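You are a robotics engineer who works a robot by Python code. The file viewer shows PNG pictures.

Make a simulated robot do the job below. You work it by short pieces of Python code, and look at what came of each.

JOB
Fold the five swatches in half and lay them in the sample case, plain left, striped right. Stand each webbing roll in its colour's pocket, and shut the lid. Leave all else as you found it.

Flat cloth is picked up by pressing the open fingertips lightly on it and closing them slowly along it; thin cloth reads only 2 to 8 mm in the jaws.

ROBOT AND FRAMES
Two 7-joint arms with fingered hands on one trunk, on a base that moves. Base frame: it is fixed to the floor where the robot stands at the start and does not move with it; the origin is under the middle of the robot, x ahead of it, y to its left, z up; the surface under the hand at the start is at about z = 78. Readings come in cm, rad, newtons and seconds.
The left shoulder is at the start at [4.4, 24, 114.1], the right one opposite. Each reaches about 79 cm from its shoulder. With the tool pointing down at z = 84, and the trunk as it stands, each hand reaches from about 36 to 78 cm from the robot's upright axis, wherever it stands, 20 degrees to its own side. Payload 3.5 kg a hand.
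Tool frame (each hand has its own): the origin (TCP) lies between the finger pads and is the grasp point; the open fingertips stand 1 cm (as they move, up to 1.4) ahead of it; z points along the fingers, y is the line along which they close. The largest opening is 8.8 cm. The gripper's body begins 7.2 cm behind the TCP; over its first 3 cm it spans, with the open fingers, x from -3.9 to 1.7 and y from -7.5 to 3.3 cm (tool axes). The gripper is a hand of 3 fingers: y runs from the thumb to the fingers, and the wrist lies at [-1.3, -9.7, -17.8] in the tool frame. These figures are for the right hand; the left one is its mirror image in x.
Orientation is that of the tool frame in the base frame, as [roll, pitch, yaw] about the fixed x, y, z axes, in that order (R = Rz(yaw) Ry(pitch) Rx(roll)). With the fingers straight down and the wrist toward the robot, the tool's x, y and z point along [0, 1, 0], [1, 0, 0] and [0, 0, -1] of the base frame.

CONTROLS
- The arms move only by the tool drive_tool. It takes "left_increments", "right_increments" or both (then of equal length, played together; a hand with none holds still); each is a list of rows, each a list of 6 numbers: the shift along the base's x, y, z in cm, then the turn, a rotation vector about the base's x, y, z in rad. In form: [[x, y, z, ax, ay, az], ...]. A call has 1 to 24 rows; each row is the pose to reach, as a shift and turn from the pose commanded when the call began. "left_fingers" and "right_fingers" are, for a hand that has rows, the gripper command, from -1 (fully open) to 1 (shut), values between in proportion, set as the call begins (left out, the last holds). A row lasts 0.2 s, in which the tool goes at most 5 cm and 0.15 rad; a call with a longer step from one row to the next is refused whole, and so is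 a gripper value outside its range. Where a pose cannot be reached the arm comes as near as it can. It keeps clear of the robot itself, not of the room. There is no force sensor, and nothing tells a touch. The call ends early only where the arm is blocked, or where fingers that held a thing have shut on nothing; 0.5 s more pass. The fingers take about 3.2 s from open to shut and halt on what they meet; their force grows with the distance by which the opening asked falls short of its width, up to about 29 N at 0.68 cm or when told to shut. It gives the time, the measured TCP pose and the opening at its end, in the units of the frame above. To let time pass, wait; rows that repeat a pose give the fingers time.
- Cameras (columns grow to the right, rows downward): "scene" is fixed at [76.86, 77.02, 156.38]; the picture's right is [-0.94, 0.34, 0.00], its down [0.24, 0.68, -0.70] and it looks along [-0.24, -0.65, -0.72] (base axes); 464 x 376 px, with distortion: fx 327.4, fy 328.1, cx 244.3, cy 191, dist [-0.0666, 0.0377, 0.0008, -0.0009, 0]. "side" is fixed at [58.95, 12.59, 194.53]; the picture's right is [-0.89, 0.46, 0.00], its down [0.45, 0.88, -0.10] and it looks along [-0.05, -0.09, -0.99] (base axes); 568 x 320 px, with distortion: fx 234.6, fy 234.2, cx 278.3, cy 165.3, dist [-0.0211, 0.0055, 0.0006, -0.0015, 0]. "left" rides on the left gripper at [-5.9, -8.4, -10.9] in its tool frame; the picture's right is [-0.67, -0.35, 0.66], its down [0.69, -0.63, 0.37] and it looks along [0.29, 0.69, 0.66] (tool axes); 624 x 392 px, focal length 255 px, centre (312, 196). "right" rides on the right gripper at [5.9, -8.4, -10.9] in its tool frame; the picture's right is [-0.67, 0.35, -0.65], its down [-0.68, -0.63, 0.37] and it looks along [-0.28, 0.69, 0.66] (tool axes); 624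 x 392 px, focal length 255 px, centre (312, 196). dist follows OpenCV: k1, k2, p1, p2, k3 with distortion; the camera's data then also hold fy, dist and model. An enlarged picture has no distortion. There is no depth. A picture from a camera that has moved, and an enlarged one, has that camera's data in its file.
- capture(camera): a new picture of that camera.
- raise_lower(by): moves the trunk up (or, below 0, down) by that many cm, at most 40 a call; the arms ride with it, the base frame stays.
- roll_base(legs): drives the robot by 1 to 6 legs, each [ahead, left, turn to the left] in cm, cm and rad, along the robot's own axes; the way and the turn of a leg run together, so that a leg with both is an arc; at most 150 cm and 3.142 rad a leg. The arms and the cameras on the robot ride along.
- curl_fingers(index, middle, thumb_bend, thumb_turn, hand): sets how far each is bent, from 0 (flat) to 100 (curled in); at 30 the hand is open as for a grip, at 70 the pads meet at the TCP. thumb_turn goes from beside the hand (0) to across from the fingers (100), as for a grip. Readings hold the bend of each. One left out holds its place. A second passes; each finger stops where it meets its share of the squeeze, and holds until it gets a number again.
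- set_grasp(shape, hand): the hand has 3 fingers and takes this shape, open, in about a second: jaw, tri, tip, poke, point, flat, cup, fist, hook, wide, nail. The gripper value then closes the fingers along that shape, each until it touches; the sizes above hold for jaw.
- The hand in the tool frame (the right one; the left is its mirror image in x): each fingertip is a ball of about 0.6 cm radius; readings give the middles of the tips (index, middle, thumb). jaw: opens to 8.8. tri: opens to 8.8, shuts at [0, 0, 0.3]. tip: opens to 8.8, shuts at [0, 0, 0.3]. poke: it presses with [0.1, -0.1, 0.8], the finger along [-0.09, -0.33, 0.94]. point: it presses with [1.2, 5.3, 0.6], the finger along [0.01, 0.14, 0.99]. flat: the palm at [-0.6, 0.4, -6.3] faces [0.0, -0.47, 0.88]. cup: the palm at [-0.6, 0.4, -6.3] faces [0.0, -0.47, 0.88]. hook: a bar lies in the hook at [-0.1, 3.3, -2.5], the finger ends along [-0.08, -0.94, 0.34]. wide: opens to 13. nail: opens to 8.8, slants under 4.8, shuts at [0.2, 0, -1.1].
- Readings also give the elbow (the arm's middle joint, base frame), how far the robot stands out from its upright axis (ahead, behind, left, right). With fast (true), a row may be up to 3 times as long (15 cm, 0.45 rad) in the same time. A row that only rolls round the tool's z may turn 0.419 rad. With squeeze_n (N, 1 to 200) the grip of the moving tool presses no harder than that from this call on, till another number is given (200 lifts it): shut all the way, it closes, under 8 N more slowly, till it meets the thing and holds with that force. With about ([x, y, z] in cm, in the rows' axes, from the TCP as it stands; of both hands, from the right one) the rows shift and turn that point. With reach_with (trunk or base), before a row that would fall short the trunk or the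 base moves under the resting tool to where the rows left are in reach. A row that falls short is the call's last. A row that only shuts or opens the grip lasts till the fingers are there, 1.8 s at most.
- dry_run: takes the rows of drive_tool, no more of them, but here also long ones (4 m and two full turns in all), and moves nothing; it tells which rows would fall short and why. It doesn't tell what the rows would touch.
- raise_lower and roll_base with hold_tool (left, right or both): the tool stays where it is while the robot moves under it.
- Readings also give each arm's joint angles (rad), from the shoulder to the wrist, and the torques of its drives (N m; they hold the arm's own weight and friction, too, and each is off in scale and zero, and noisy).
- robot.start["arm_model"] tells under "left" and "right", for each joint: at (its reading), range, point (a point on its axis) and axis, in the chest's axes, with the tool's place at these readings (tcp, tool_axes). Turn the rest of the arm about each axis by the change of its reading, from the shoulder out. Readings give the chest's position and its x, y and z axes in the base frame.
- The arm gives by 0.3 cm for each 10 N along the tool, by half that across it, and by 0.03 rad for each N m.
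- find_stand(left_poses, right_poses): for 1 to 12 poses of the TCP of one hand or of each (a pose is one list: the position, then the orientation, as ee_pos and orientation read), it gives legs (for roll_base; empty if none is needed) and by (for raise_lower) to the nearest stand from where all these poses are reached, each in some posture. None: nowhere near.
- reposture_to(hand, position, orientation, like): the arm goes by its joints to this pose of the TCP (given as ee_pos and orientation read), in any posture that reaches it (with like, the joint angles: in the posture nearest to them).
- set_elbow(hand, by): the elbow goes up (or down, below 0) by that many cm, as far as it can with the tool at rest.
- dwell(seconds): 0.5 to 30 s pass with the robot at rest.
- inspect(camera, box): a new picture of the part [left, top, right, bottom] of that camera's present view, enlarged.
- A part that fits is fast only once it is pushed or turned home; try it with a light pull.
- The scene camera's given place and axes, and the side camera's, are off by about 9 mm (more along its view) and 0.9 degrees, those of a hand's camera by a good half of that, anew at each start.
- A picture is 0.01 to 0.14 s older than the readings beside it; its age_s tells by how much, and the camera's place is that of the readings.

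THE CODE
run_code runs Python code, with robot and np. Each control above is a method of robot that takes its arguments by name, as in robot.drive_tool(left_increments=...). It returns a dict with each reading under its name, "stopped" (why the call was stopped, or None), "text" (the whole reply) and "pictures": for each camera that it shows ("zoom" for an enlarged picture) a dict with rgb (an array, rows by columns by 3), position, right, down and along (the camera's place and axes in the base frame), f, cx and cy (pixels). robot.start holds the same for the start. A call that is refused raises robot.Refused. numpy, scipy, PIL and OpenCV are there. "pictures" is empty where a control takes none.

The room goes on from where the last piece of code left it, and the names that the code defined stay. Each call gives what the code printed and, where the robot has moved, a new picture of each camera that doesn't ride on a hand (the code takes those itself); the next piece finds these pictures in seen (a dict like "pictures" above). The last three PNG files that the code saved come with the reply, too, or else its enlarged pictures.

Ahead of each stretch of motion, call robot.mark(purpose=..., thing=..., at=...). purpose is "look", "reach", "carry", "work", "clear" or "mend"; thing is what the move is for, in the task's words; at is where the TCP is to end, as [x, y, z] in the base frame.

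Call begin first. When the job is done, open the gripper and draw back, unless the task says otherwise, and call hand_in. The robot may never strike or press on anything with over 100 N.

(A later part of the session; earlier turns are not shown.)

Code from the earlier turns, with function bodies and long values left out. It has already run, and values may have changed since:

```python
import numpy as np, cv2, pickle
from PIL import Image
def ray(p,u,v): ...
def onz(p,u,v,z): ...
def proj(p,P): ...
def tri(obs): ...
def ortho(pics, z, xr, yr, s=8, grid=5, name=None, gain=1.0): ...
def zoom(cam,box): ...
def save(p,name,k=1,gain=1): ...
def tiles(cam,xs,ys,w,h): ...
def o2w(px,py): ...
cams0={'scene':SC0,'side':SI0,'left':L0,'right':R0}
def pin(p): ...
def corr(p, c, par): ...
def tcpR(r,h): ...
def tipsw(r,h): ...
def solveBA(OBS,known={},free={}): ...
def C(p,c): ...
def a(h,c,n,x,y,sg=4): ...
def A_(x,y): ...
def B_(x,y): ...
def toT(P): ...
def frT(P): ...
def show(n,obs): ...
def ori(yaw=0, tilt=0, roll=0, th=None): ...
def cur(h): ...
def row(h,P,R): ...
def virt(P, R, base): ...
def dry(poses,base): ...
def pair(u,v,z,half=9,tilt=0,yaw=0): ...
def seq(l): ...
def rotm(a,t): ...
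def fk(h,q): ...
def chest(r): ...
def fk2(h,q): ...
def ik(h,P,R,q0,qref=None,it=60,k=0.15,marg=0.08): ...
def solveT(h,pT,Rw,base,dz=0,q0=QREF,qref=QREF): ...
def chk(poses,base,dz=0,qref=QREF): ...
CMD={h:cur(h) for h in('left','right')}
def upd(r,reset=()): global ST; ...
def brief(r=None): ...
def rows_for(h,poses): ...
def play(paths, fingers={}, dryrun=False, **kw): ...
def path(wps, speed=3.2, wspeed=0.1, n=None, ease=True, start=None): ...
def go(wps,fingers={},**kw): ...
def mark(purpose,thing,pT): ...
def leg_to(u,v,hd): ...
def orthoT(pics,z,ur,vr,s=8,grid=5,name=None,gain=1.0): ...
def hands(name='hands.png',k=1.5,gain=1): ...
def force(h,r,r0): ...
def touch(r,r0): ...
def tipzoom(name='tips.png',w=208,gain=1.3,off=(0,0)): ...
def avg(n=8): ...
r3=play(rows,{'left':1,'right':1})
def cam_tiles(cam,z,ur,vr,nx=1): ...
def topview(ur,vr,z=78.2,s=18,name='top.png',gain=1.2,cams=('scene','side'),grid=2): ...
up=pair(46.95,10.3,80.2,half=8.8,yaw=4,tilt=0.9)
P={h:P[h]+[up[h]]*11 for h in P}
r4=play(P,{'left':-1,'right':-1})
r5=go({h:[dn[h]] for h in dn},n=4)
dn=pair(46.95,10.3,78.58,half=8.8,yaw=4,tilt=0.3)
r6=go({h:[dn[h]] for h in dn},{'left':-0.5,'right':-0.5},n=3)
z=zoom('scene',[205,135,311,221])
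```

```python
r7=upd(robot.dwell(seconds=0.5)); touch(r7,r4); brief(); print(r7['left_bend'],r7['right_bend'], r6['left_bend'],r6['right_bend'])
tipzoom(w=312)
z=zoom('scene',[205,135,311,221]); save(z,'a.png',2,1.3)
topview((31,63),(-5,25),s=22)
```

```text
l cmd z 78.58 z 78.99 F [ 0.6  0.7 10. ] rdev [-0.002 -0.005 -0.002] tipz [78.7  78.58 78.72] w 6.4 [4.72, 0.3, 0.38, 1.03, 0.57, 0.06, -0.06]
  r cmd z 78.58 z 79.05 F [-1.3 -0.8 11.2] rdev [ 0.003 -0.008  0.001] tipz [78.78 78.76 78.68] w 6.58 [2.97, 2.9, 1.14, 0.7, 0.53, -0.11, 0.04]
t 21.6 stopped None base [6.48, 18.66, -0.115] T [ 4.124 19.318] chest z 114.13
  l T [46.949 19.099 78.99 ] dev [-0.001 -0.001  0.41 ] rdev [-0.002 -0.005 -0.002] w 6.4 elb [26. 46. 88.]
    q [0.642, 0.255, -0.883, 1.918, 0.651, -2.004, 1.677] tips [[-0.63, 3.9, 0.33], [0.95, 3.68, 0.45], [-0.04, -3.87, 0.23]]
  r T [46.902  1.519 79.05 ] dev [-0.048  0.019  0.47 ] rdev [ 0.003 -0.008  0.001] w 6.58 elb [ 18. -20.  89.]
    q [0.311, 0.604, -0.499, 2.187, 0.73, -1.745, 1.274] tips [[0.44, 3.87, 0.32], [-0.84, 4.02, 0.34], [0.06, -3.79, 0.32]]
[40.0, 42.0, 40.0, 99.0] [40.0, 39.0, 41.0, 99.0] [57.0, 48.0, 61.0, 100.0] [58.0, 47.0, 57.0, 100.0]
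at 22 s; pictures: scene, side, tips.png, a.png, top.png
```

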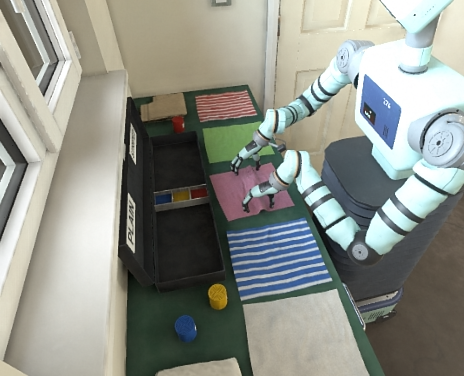

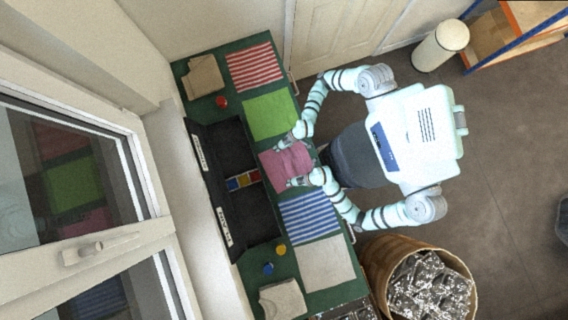

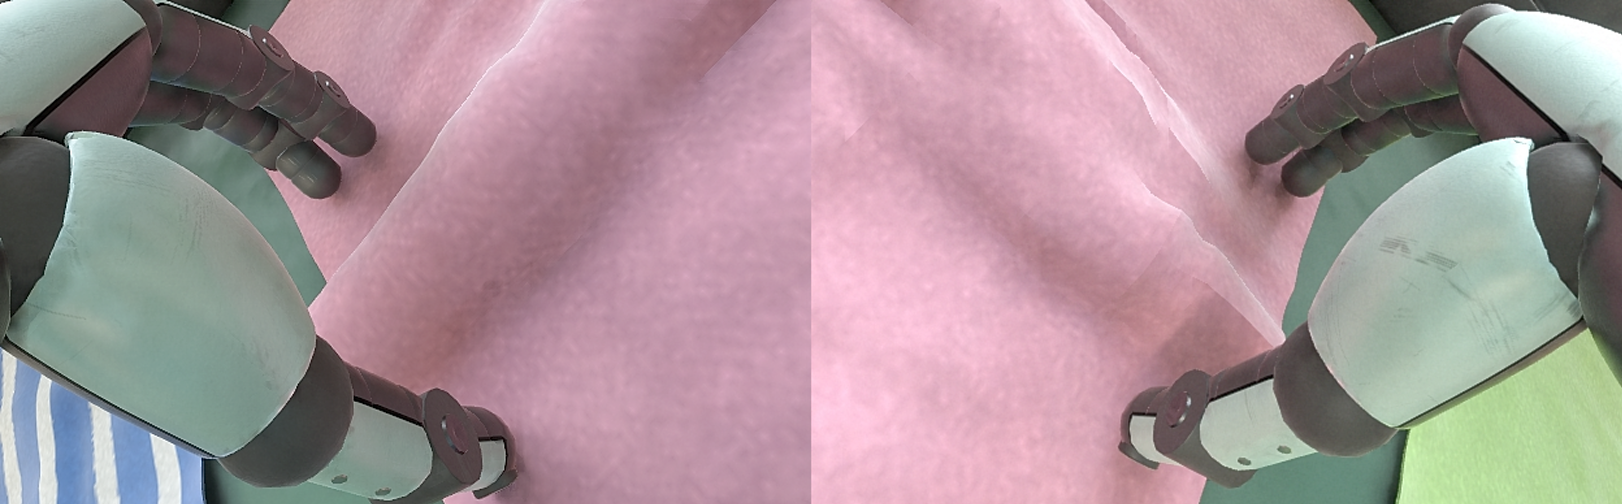

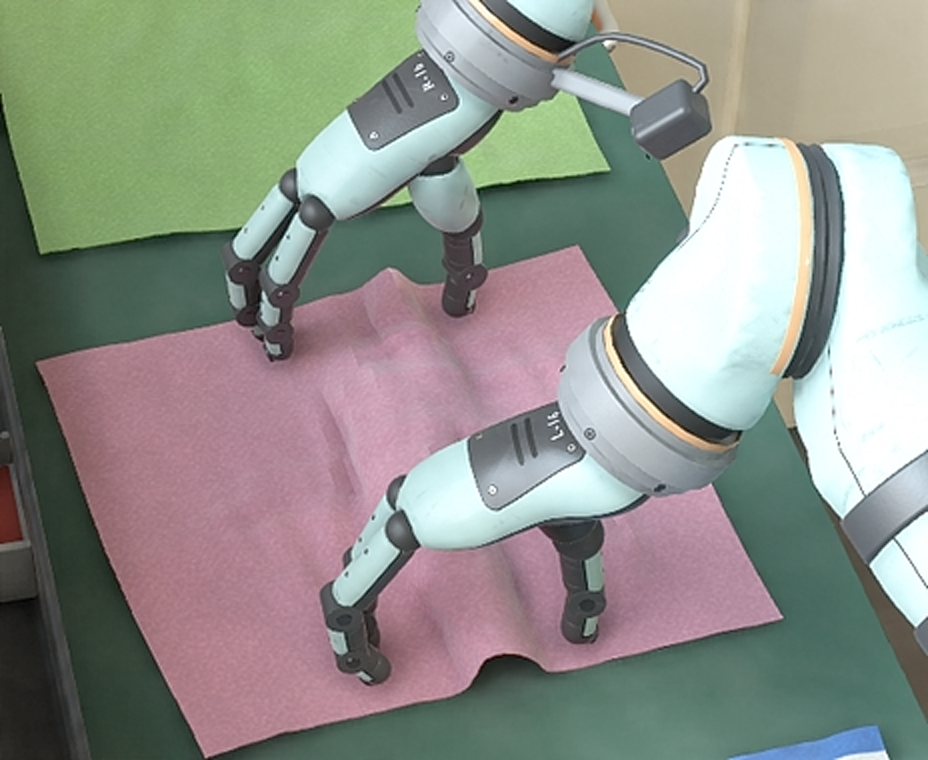

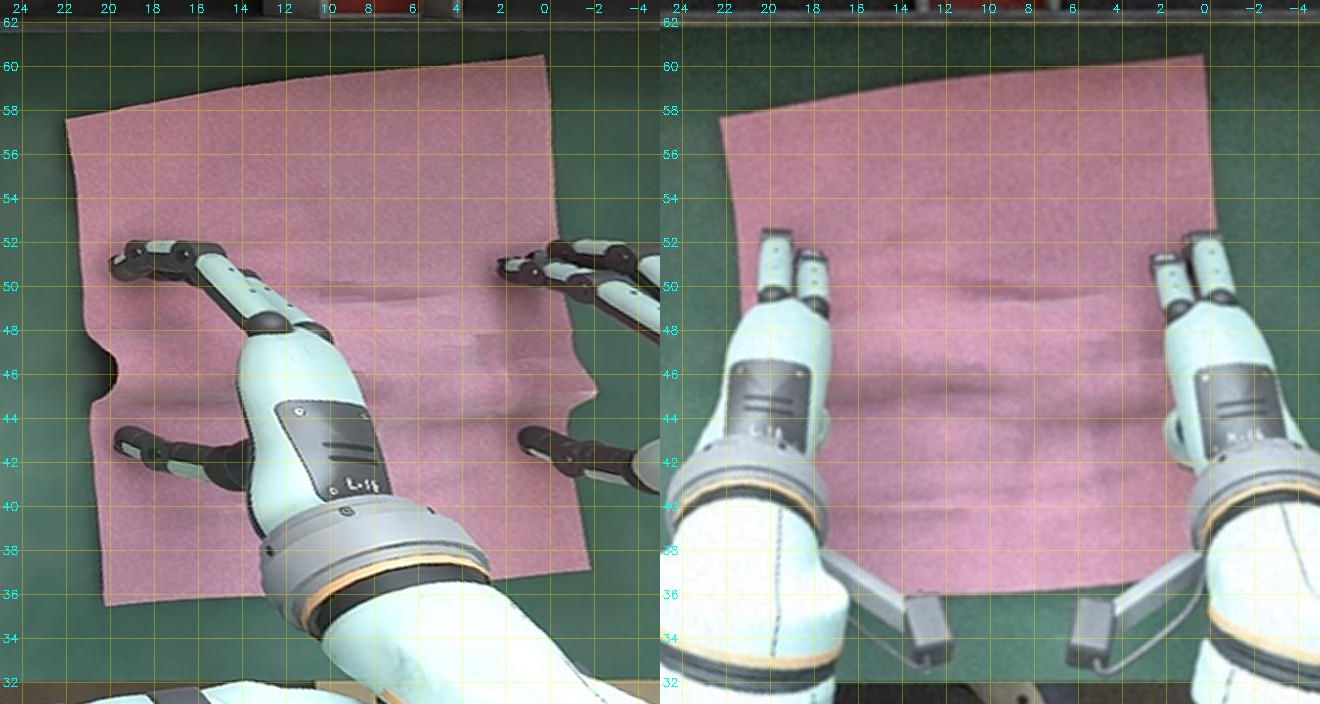

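```python
mark('mend','pink swatch',[48.6,1.7,80.3])
l=( [46.95,19.1,78.8],ori(-4,0.3)); 
P=path({'left':[l,l],'right':[([46.95,1.5,79.8],ori(4,0.3)),([48.6,1.8,80.2],ori(4,0.0))]},n=5)
r8=play(P,{'right':-1}); touch(r8,r4); brief()
z=zoom('scene',[205,135,311,221]); save(z,'a.png',2,1.3)
topview((31,63),(-5,25),s=22)
```

```text
STOPPED stopped in row 1 (left hand): the held thing left the tool; the commanded pose is now the measured one
clock: 22.5
left_ee_pos: [48.98, 13.12, 79.02]
left_orientation: [3.136, 0.002, 1.375]
left_grip_width: 6.37
left_shape: jaw
left_bend: [40.0, 44.0, 40.0, 99.0]
left_fingertips: [[-0.63, 3.9, 0.33], [0.86, 3.58, 0.32], [0.0, -3.82, 0.3]]
left_joint angles: [0.641, 0.251, -0.878, 1.923, 0.656, -2.018, 1.677]
left_joint torques: [7.69, -0.69, 3.02, 3.44, -0.35, -0.05, -0.03]
left_elbow: [31.7, 42.6, 88.2]
right_ee_pos: [46.77, -4.35, 79.07]
right_orientation: [3.133, -0.003, 1.518]
right_grip_width: 8.8
right_shape: jaw
right_bend: [30.0, 26.0, 28.0, 97.0]
right_fingertips: [[0.5, 4.97, 0.19], [
  l cmd z 78.80 z 79.02 F [-0.3 -0.   1.3] rdev [-0.002 -0.    -0.002] tipz [78.71 78.72 78.7 ] w 6.37 [7.69, -0.69, 3.02, 3.44, -0.35, -0.05, -0.03]
  r cmd z 80.20 z 79.07 F [ 1.6  0.8 -0.5] rdev [ 0.004 -0.008  0.001] tipz [78.92 78.79 78.88] w 8.8 [5.45, 3.31, 3.24, 4.41, -0.11, 0.11, 0.21]
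t 22.5 stopped stopped in row 1 (left hand): the held thing left the tool; the commanded pose is now the measured one base [6.48, 18.66, -0.115] T [ 4.124 19.318] chest z 114.1
  l T [46.983 19.073 79.02 ] dev [ 0.033 -0.027  0.22 ] rdev [-0.002 -0.    -0.002] w 6.37 elb [26. 46. 88.]
    q [0.641, 0.251, -0.878, 1.923, 0.656, -2.018, 1.677] tips [[-0.63, 3.9, 0.33], [0.86, 3.58, 0.32], [0.0, -3.82, 0.3]]
  r T [46.949  1.464 79.07 ] dev [-1.651 -0.336 -1.13 ] rdev [ 0.004 -0.008  0.001] w 8.8 elb [ 18. -20.  89.]
    q [0.311, 0.604, -0.496, 2.192, 0.742, -1.758, 1.278] tips [[0.5, 4.97, 0.19], [-0.92, 5.42, 0.32], [0.0, -5.17, 0.15]]
at 23 s; pictures: scene, side, a.png, top.png
```

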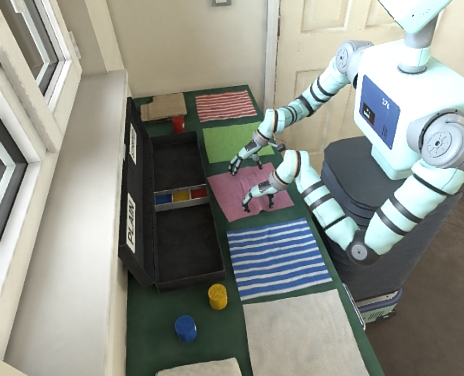

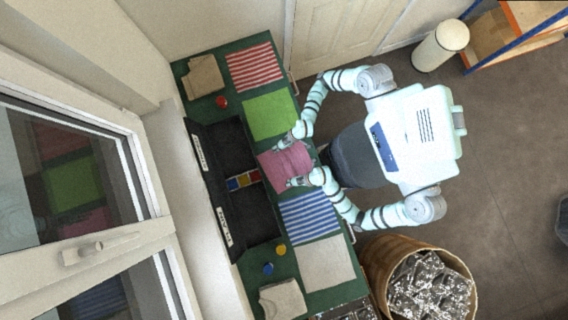

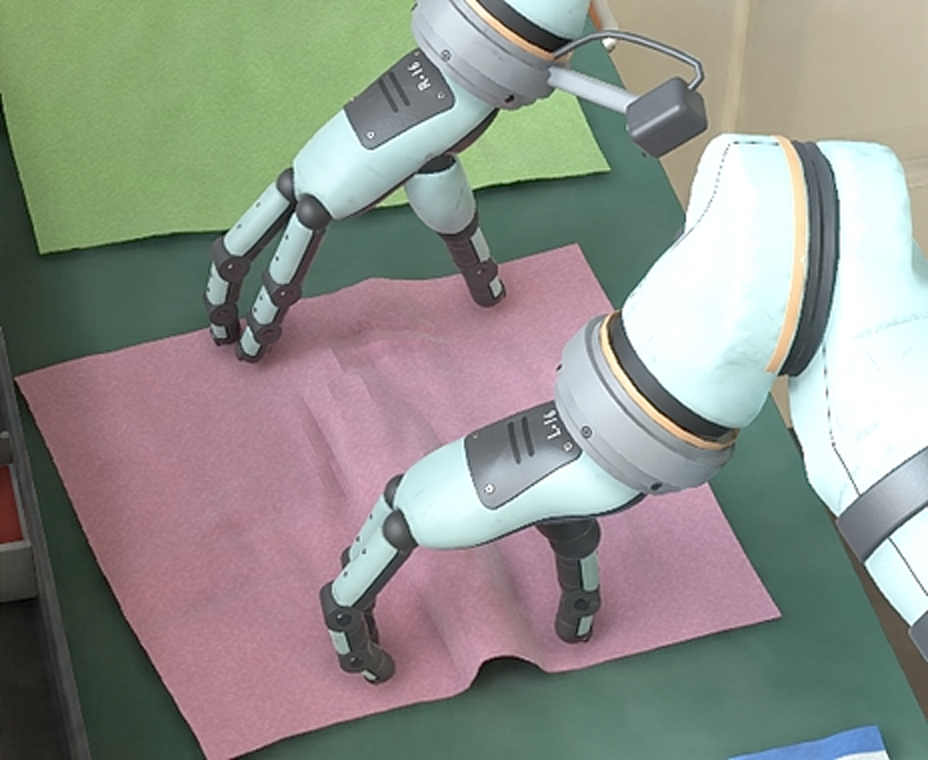

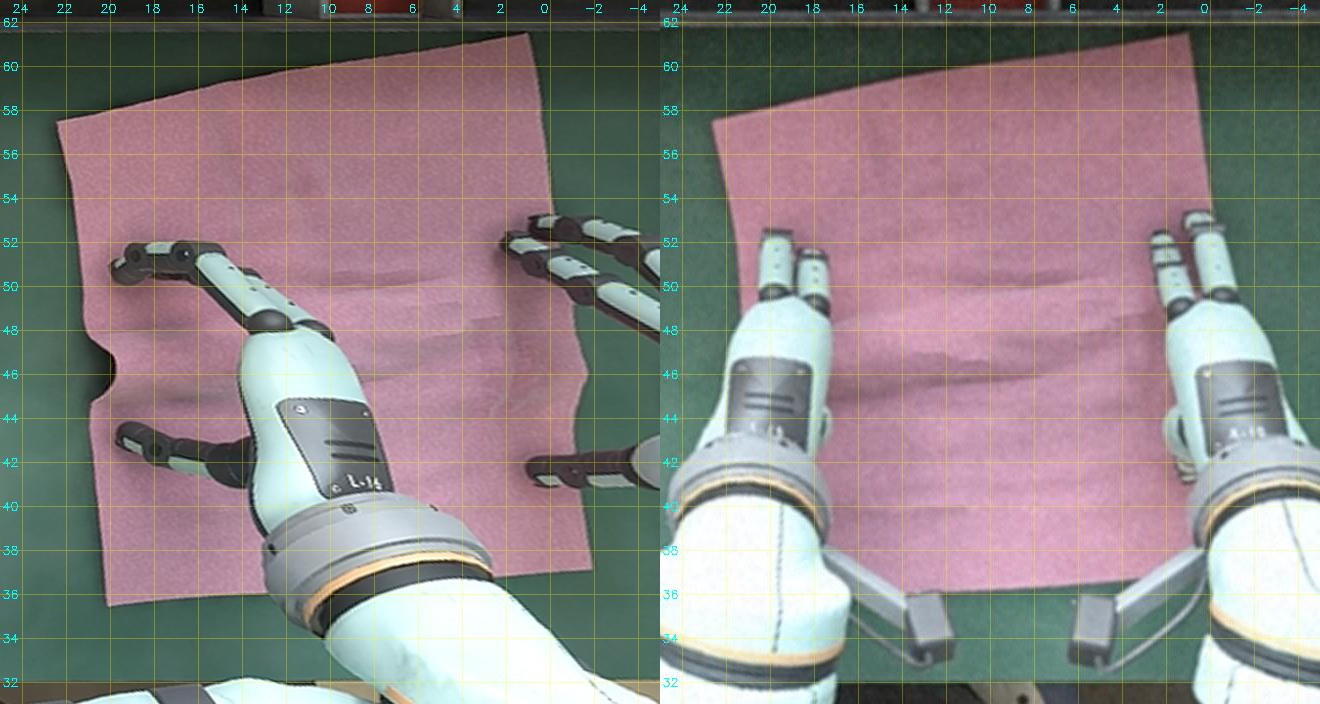

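```python
def play(paths,fingers={},dryrun=False,**kw):
    W={h:[(frT(p),R) for p,R in l] for h,l in paths.items()}
    a={h+'_increments':rows_for(h,l) for h,l in W.items()}
    if dryrun: return robot.dry_run(**a)
    for h,f in fingers.items(): a[h+'_fingers']=f
    r=robot.drive_tool(**a,**kw)
    for h,l in W.items(): CMD[h]=l[-1]
    upd(r)
    if r['stopped']:
        print('STOPPED',r['stopped'])
        for h in CMD: CMD[h]=cur(h)
    return r
for h in CMD: CMD[h]=cur(h)
mark('mend','pink swatch',[49.15,1.7,78.8])
r9=go({'right':[([47.1,1.5,80.0],ori(5,0.5)),([49.1,1.7,80.0],ori(6,0.6)),([49.2,1.7,78.74],ori(6,0.6))]},n=7); touch(r9,r4); brief()
topview((31,63),(-5,25),s=22)
```

```text
l cmd z 79.02 z 79.02 F [-0.8  0.5  1.9] rdev [-0.    -0.001  0.   ] tipz [78.72 78.78 78.72] w 6.7 [8.11, -0.45, 2.81, 3.24, -0.22, 0.04, -0.02]
  r cmd z 78.74 z 78.92 F [-0.8 -0.2  3.5] rdev [ 0.003 -0.007  0.001] tipz [78.82 78.67 78.68] w 8.3 [5.49, 3.59, 2.48, 2.99, 0.08, 0.18, 0.03]
t 24.3 stopped None base [6.48, 18.66, -0.115] T [ 4.124 19.318] chest z 114.12
  l T [46.975 19.052 79.02 ] dev [-0.007 -0.021  0.   ] rdev [-0.    -0.001  0.   ] w 6.7 elb [26. 46. 88.]
    q [0.641, 0.251, -0.88, 1.923, 0.654, -2.012, 1.677] tips [[-0.63, 3.9, 0.33], [0.88, 3.96, 0.26], [-0.07, -3.98, 0.27]]
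  r T [49.135  1.716 78.92 ] dev [-0.065  0.016  0.18 ] rdev [ 0.003 -0.007  0.001] w 8.3 elb [ 19. -20.  89.]
    q [0.363, 0.604, -0.496, 2.117, 0.75, -1.689, 1.211] tips [[0.5, 4.97, 0.19], [-0.9, 5.04, 0.34], [0.0, -5.17, 0.15]]
at 24 s; pictures: scene, side, top.png
```

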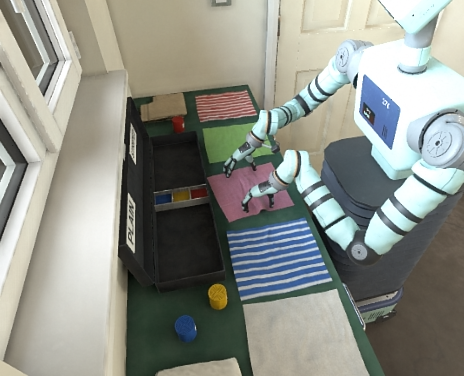

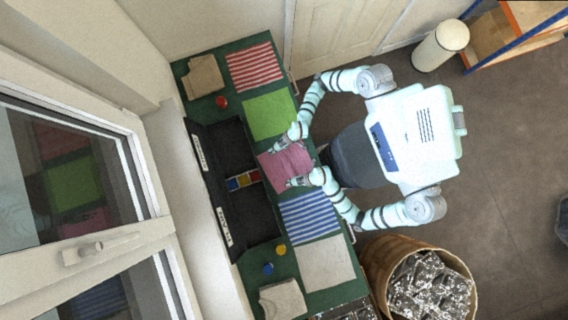

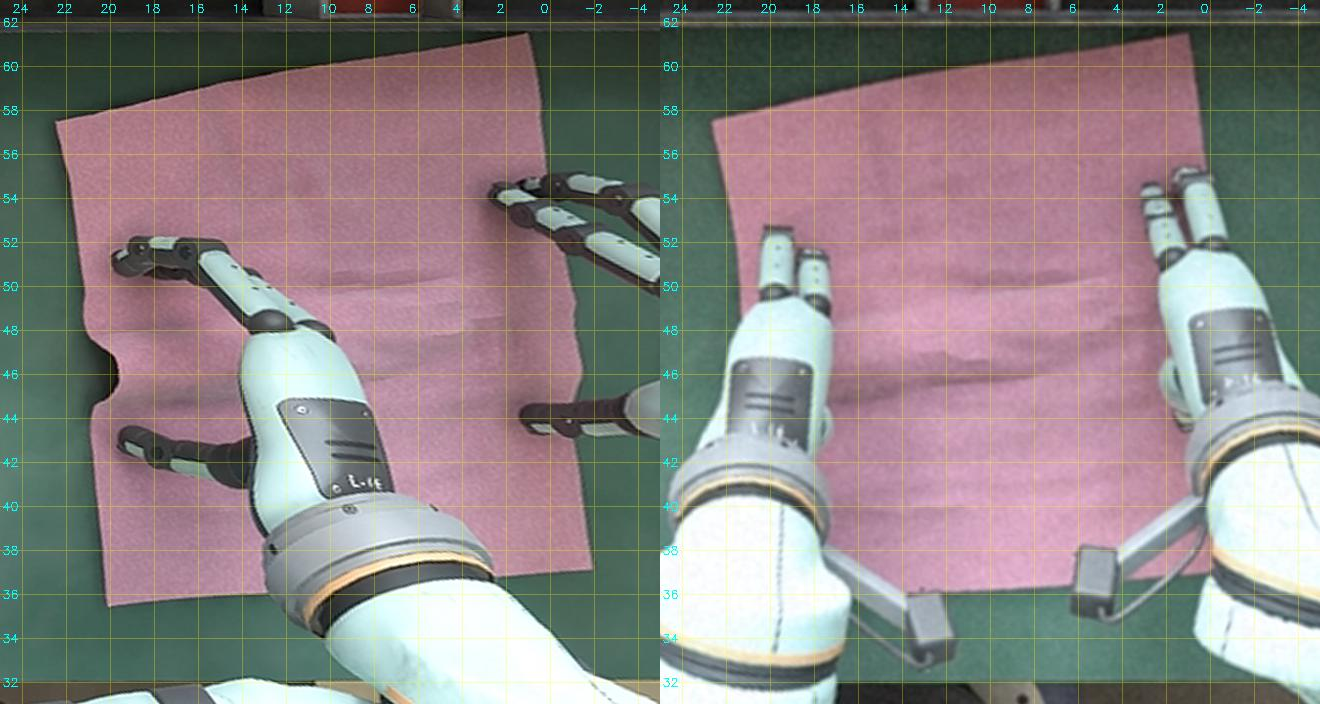

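```python
mark('work','pink swatch',[47,19.1,78.8])
def frames_save(fr,name,cols=4,k=1):
    fr=list(fr)
    while len(fr)%cols: fr.append(np.zeros_like(fr[0]))
    save(np.vstack([np.hstack(fr[i:i+cols]) for i in range(0,len(fr),cols)]),name,k)
def short(r):
    print('t',r['clock'],*[(h[0],r[h+'_grip_width'],r[h+'_ee_pos'][2],np.round(force(h,r,r4),1).tolist(),np.array(r[h+'_fingertips'])[:,1:].ravel().tolist()) for h in('left','right')])
r=play({'left':[(toT(CMD['left'][0])+[0,0,-0.2],ori(-4,0.5))],'right':[(toT(CMD['right'][0]),CMD['right'][1])]},{'left':1,'right':1},squeeze_n=5); short(r)
fr=[]
for i in range(8):
    fr.append(zoom('scene',[205,135,311,221])['rgb'])
    r=upd(robot.dwell(seconds=0.5)); short(r)
    if max(r['left_grip_width'],r['right_grip_width'])<0.9: break
fr.append(zoom('scene',[205,135,311,221])['rgb'])
frames_save(fr,'movie.png',3)
tipzoom(w=312)
```

```text
t 25.0 ('l', 5.7, 78.97, [-0.8, 0.1, 4.6], [3.04, 0.34, 3.64, 0.29, -3.81, 0.15]) ('r', 7.13, 78.96, [-0.5, 0.0, 4.6], [3.96, 0.29, 4.55, 0.33, -4.28, 0.24])
t 25.5 ('l', 4.74, 78.99, [0.6, -0.3, 4.9], [2.19, 0.3, 3.19, 0.27, -3.4, 0.26]) ('r', 6.16, 78.98, [-2.3, -0.5, 5.4], [3.33, 0.31, 3.95, 0.33, -4.05, 0.22])
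t 26.1 ('l', 3.8, 79.02, [-0.9, -0.0, 5.6], [2.14, 0.34, 2.43, 0.3, -2.8, 0.24]) ('r', 5.82, 79.01, [1.6, -0.0, 5.3], [2.58, 0.34, 3.88, 0.37, -4.11, 0.21])
t 26.6 ('l', 3.23, 79.04, [-1.6, 0.2, 5.4], [2.14, 0.34, 1.67, 0.48, -2.66, 0.31]) ('r', 5.74, 79.03, [2.7, 0.7, 4.6], [2.46, 0.42, 3.77, 0.28, -3.91, 0.27])
t 27.2 ('l', 2.89, 79.03, [-2.9, 0.4, 4.7], [1.93, 0.37, 1.23, 0.26, -2.49, 0.18]) ('r', 5.45, 79.03, [-2.6, -0.4, 5.8], [1.89, 0.29, 3.77, 0.28, -3.79, 0.33])
t 27.7 ('l', 2.25, 79.02, [-5.1, 1.2, 5.5], [1.5, 0.29, 1.11, 0.39, -2.27, 0.28]) ('r', 4.84, 79.03, [-3.1, -0.7, 6.3], [1.62, 0.23, 3.52, 0.22, -3.45, 0.22])
t 28.3 ('l', 1.66, 79.03, [-4.2, 0.6, 5.4], [1.27, 0.37, 0.83, 0.37, -1.91, 0.28]) ('r', 4.42, 79.05, [-2.9, -0.5, 6.1], [1.44, 0.24, 3.3, 0.31, -3.31, 0.22])
t 28.8 ('l', 1.53, 78.93, [-1.7, 0.3, 3.6], [1.12, 0.21, 0.65, 0.17, -1.32, 0.07]) ('r', 4.26, 79.05, [-3.2, -0.2, 6.8], [1.29, 0.29, 3.19, 0.34, -3.29, 0.36])
t 29.3 ('l', 1.32, 78.91, [-0.1, 0.2, 3.2], [0.91, 0.2, 0.57, 0.23, -1.2, 0.06]) ('r', 4.12, 79.07, [-3.2, -0.2, 7.1], [1.22, 0.33, 3.12, 0.25, -3.18, 0.24])
at 30 s; pictures: scene, side, movie.png, tips.png
```

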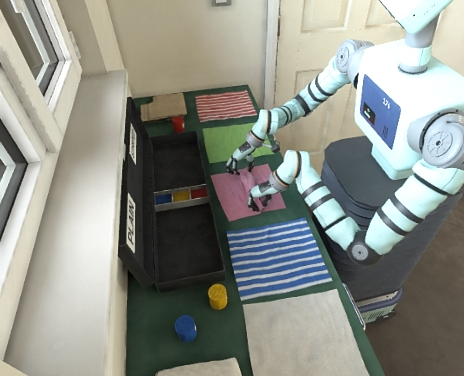

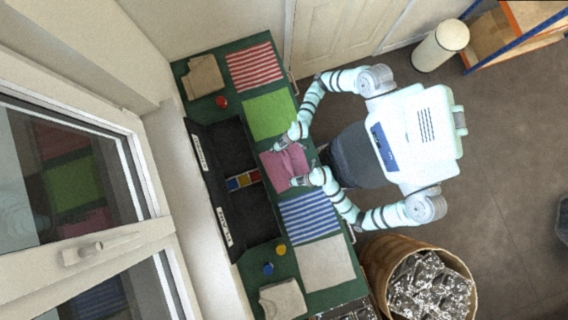

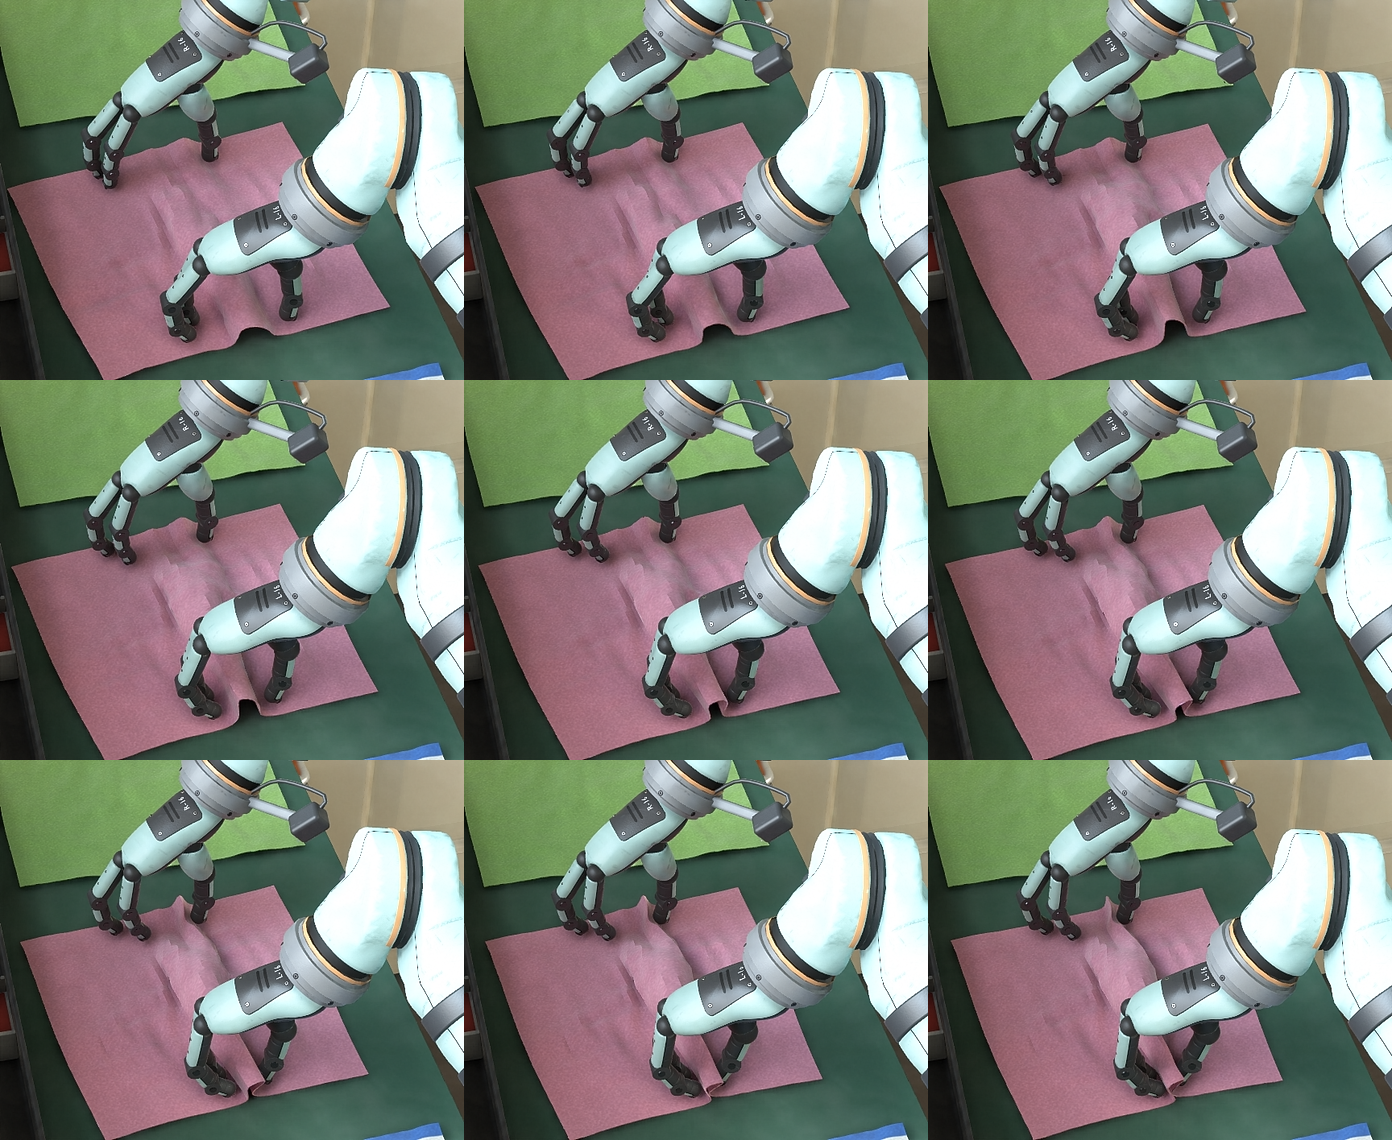

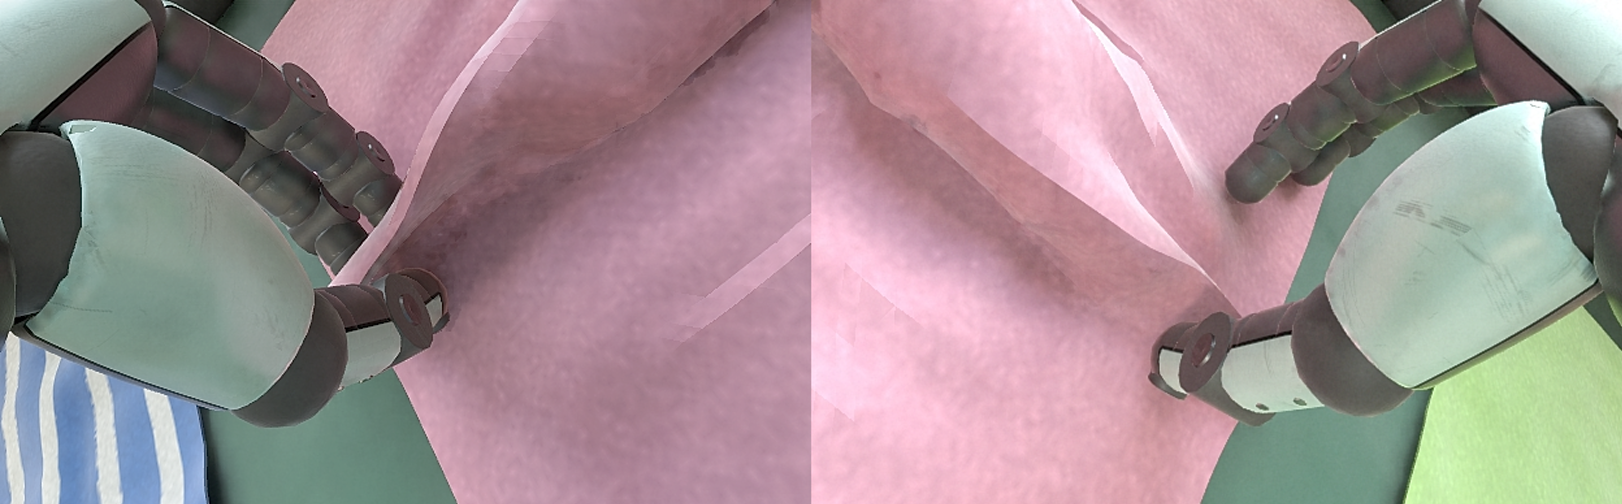

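```python
r=play({'left':[(toT(CMD['left'][0])+[0,0,0.06],CMD['left'][1])],'right':[(toT(CMD['right'][0])+[0,0,0.17],CMD['right'][1])]},squeeze_n=6); short(r)
fr=[]
for i in range(6):
    fr.append(zoom('scene',[205,135,311,221])['rgb'])
    if max(r['left_grip_width'],r['right_grip_width'])<1.0: break
    r=upd(robot.dwell(seconds=0.5)); short(r)
frames_save(fr,'movie.png',3)
tipzoom(w=312)
topview((31,63),(-5,25),s=22)
```

```text
t 30.2 ('l', 0.86, 78.93, [1.6, -0.3, 2.4], [0.6, 0.2, 0.37, 0.15, -0.77, 0.15]) ('r', 3.07, 79.05, [1.4, 0.0, 3.1], [0.76, 0.28, 2.79, 0.29, -2.13, 0.15])
t 30.8 ('l', 0.85, 78.93, [-0.1, 0.3, 2.6], [0.6, 0.2, 0.26, 0.21, -0.9, 0.1]) ('r', 2.22, 79.06, [-3.7, -0.6, 3.5], [0.38, 0.24, 2.09, 0.3, -1.92, 0.18])
t 31.4 ('l', 0.84, 78.93, [0.2, -0.1, 2.6], [0.6, 0.2, 0.26, 0.21, -0.9, 0.1]) ('r', 1.55, 79.06, [-0.4, 1.0, 2.8], [0.16, 0.22, 1.67, 0.29, -1.48, 0.16])
t 31.9 ('l', 0.84, 78.93, [0.7, -0.2, 2.1], [0.6, 0.2, 0.26, 0.21, -0.9, 0.1]) ('r', 1.08, 79.15, [-0.8, 0.9, 5.4], [0.1, 0.28, 1.35, 0.25, -1.35, 0.2])
t 32.5 ('l', 0.84, 78.93, [-0.1, 0.2, 3.2], [0.6, 0.2, 0.26, 0.21, -0.9, 0.1]) ('r', 0.72, 79.22, [-0.7, 0.9, 6.6], [0.0, 0.3, 1.33, 0.36, -1.35, 0.2])
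at 32 s; pictures: scene, side, movie.png, tips.png, top.png
```

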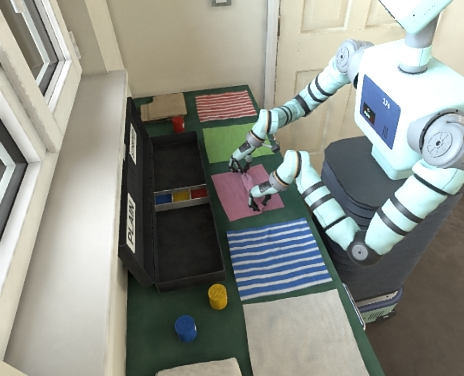

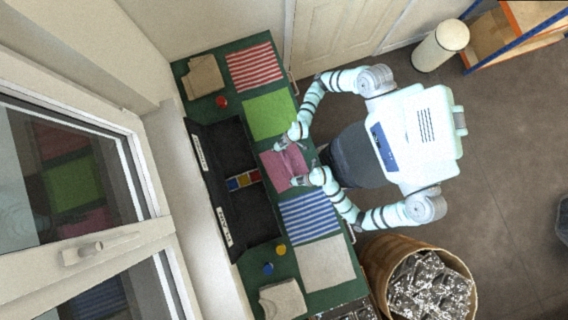

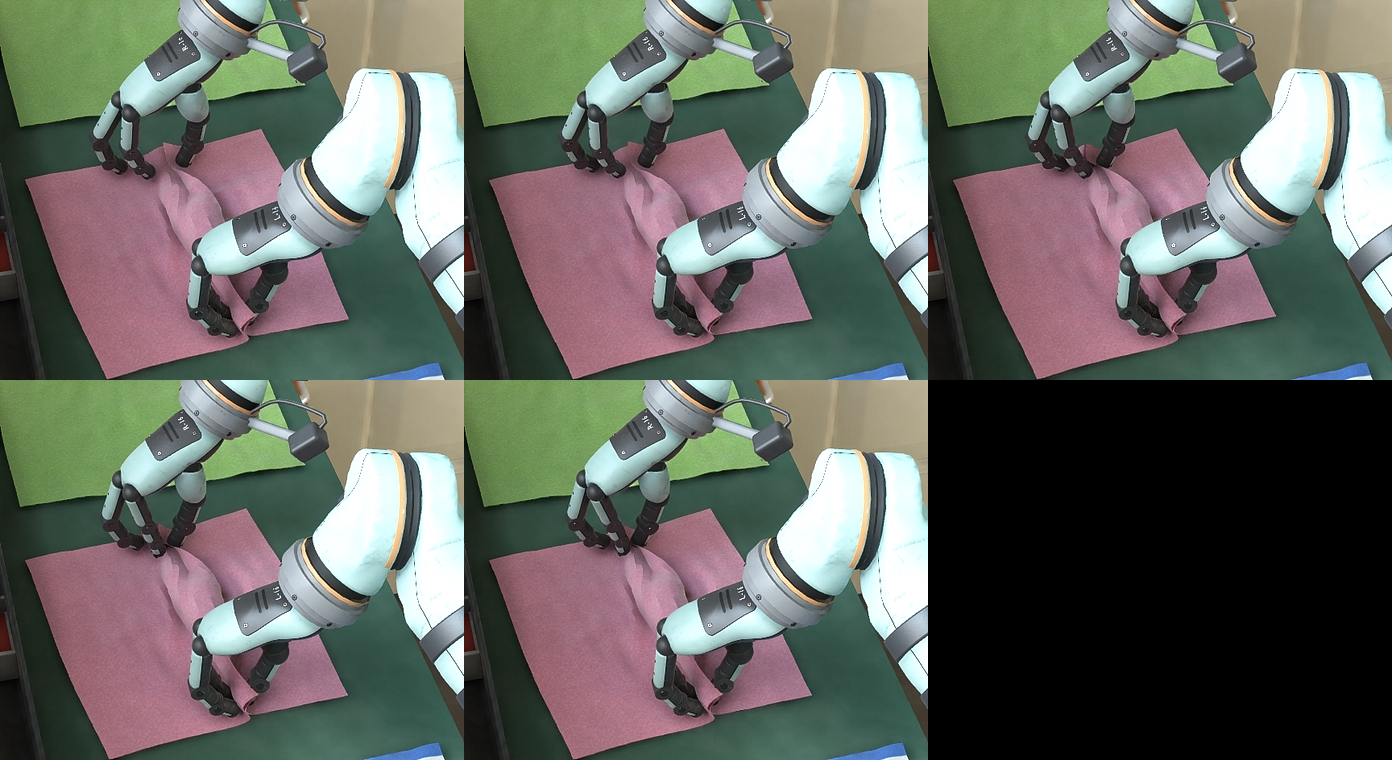

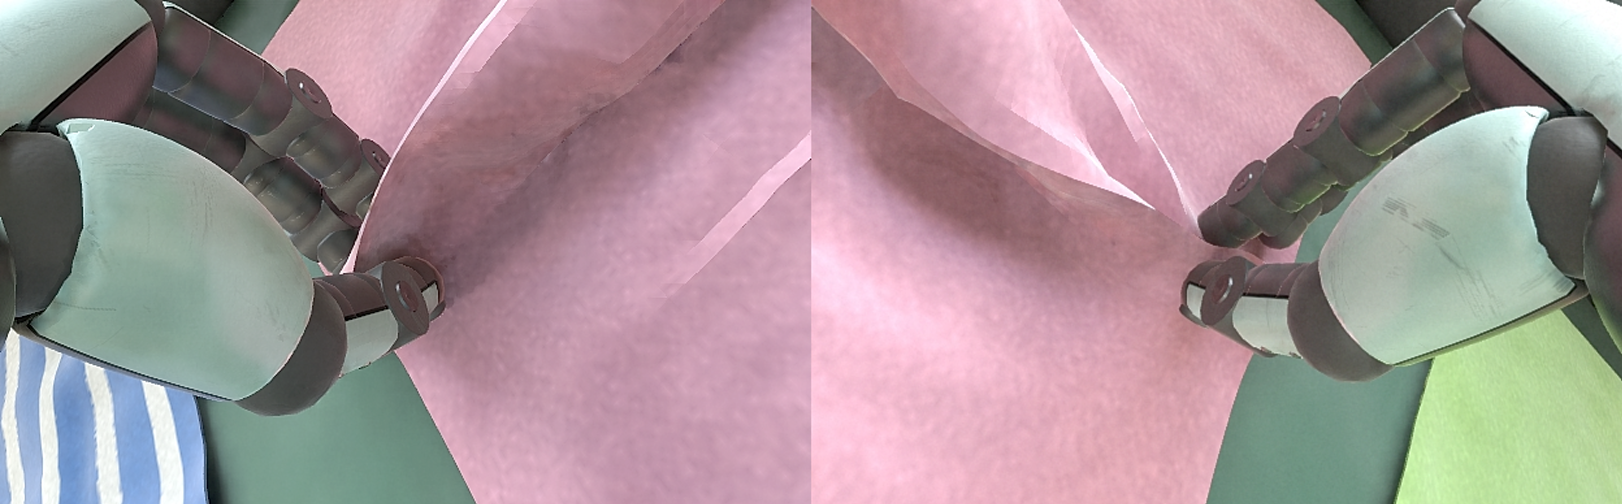

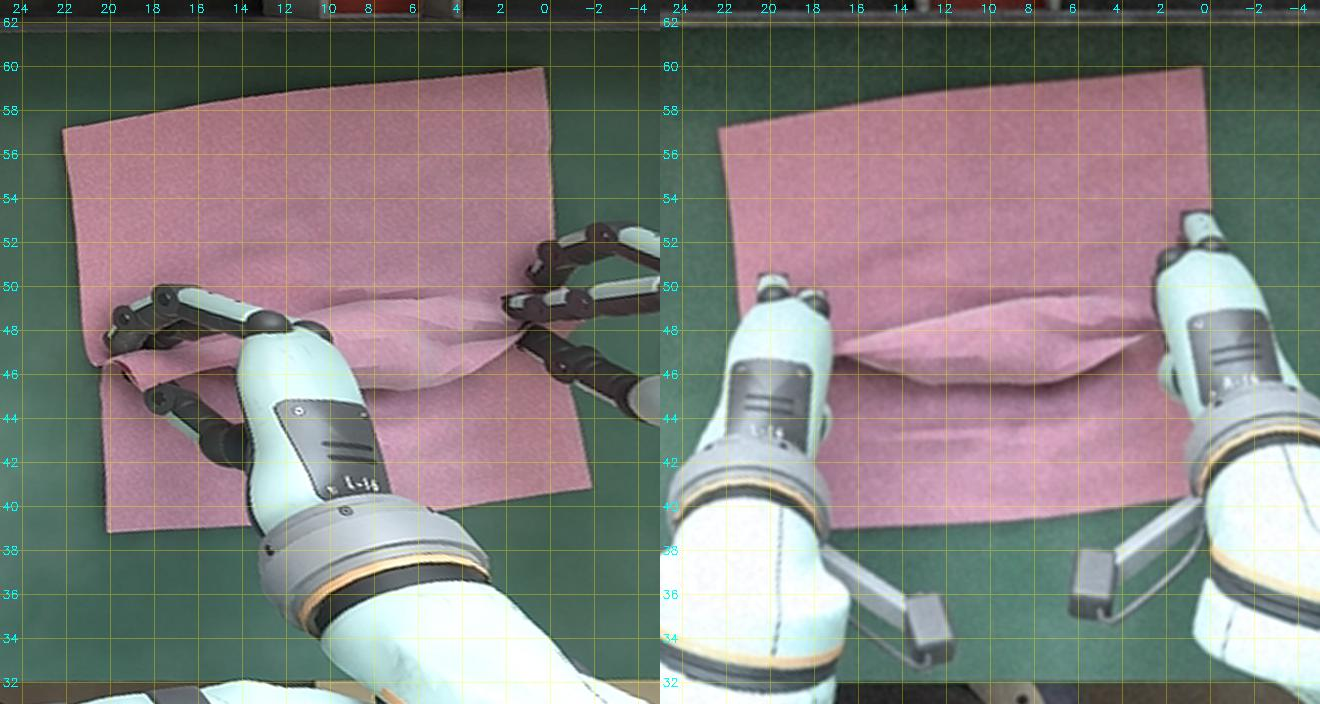

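```python
mark('mend','pink swatch',[47,19.1,79.8])
rows={}
for h in CMD:
    p=toT(CMD[h][0]); rows[h]=[(np.r_[p[:2],p[2]+(78.78-p[2])*min(1,(i+1)/10)],CMD[h][1]) for i in range(15)]+[(np.r_[p[:2],79.3],CMD[h][1]),(np.r_[p[:2],79.8],CMD[h][1])]
r=play(rows,{'left':-1,'right':-1}); short(r); brief(); rfree=r
z=zoom('scene',[205,135,311,221]); save(z,'a.png',2,1.3)
topview((31,63),(-5,25),s=22)
```

```text
t 37.4 ('l', 7.92, 79.72, [-0.7, 0.6, 0.1], [4.93, 0.15, 4.99, 0.33, -4.92, 0.1]) ('r', 8.14, 79.83, [-1.6, -0.8, 0.2], [4.97, 0.21, 5.03, 0.37, -5.05, 0.03])
t 37.4 stopped None base [6.48, 18.66, -0.115] T [ 4.124 19.318] chest z 114.11
  l T [47.029 19.029 79.72 ] dev [ 0.046 -0.045 -0.08 ] rdev [-0.002 -0.004 -0.002] w 7.92 elb [26. 46. 88.]
    q [0.639, 0.241, -0.864, 1.937, 0.661, -2.04, 1.676] tips [[-0.49, 4.93, 0.15], [1.03, 4.99, 0.33], [0.1, -4.92, 0.1]]
  r T [49.188  1.693 79.83 ] dev [-0.012 -0.007  0.03 ] rdev [ 0.002 -0.003  0.001] w 8.14 elb [ 20. -20.  89.]
    q [0.374, 0.602, -0.482, 2.135, 0.784, -1.733, 1.223] tips [[0.49, 4.97, 0.21], [-0.86, 5.03, 0.37], [-0.02, -5.05, 0.03]]
at 38 s; pictures: scene, side, a.png, top.png
```

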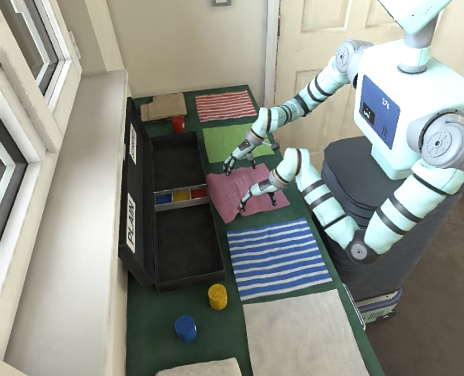

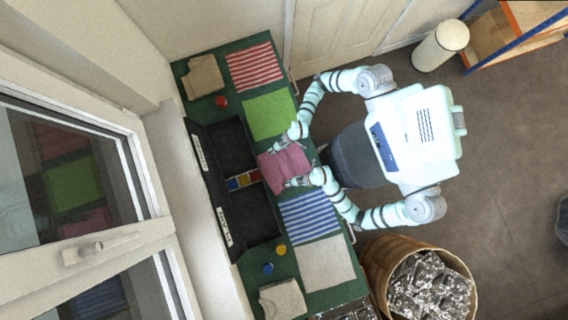

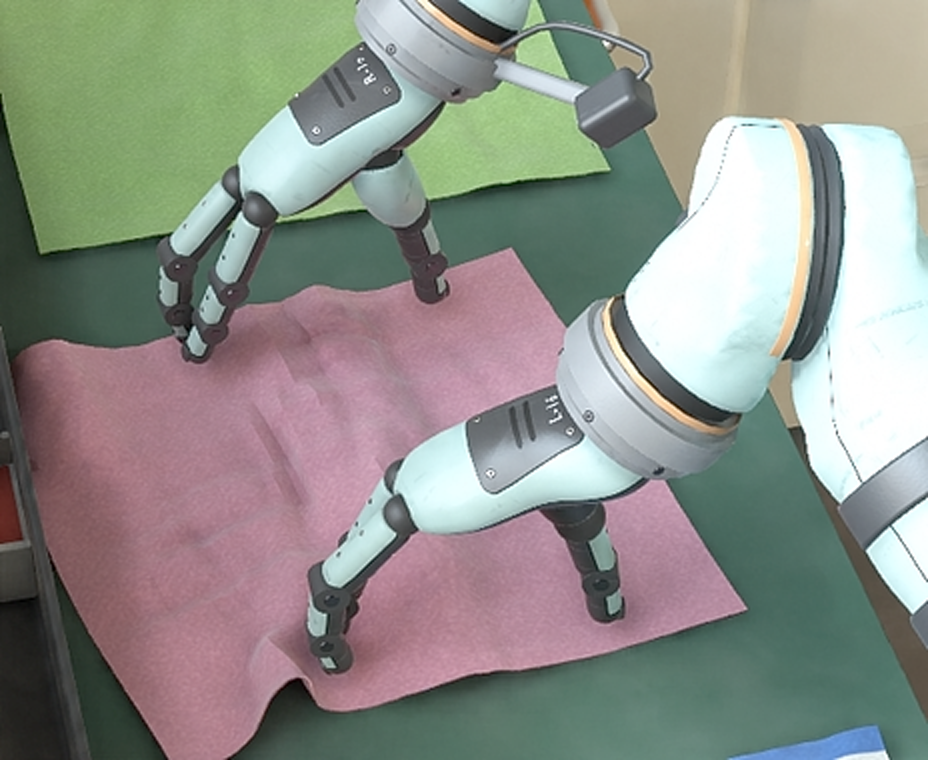

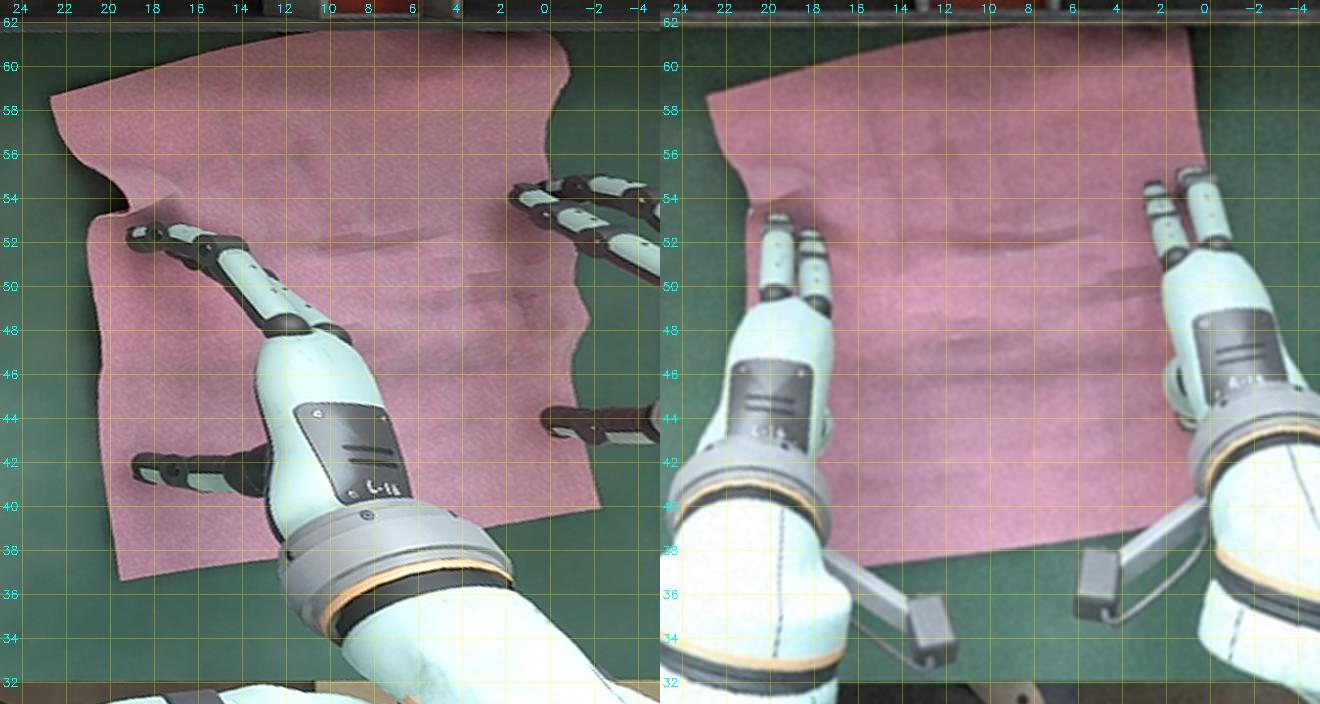

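```python
mark('mend','pink swatch',[44.5,19.1,79.8])
Rl=ori(-4,0.6); Rr=ori(4,0.6,-2)
W={'left':[([47.0,19.05,78.72],Rl),([46.6,19.05,78.72],Rl),([44.5,19.2,78.72],Rl),([44.45,19.2,79.0],Rl),([45.5,19.2,79.9],Rl)],
   'right':[([49.2,1.7,78.74],ori(6,0.6,-2)),([48.6,1.7,78.74],ori(6,0.6,-2)),([44.5,1.7,78.74],ori(1,0.6,-2)),([44.45,1.7,79.0],ori(1,0.6,-2)),([45.5,1.7,79.9],Rr)]}
rows={}
for h in W:
    w=W[h]; p0=toT(CMD[h][0])
    rows[h]=[((p0+np.array(w[0][0]))/2,w[0][1]),w[0],w[0]]
    rows[h]+=path({h:[w[2]]},n=7,start={h:(np.array(w[0][0]),w[0][1])})[h]
    rows[h]+=[w[2],([44.5,w[2][0][1],79.5],w[3][1]),w[4]]
r=play(rows); short(r)
z=zoom('scene',[205,135,311,221]); save(z,'a.png',2,1.3)
topview((31,63),(-5,25),s=22)
```

```text
t 40.9 ('l', 7.9, 79.82, [0.9, -0.4, -0.9], [4.93, 0.15, 4.91, 0.34, -4.94, 0.1]) ('r', 8.26, 79.93, [0.9, 0.0, -0.2], [4.97, 0.21, 4.93, 0.44, -5.05, 0.03])
at 41 s; pictures: scene, side, a.png, top.png
```

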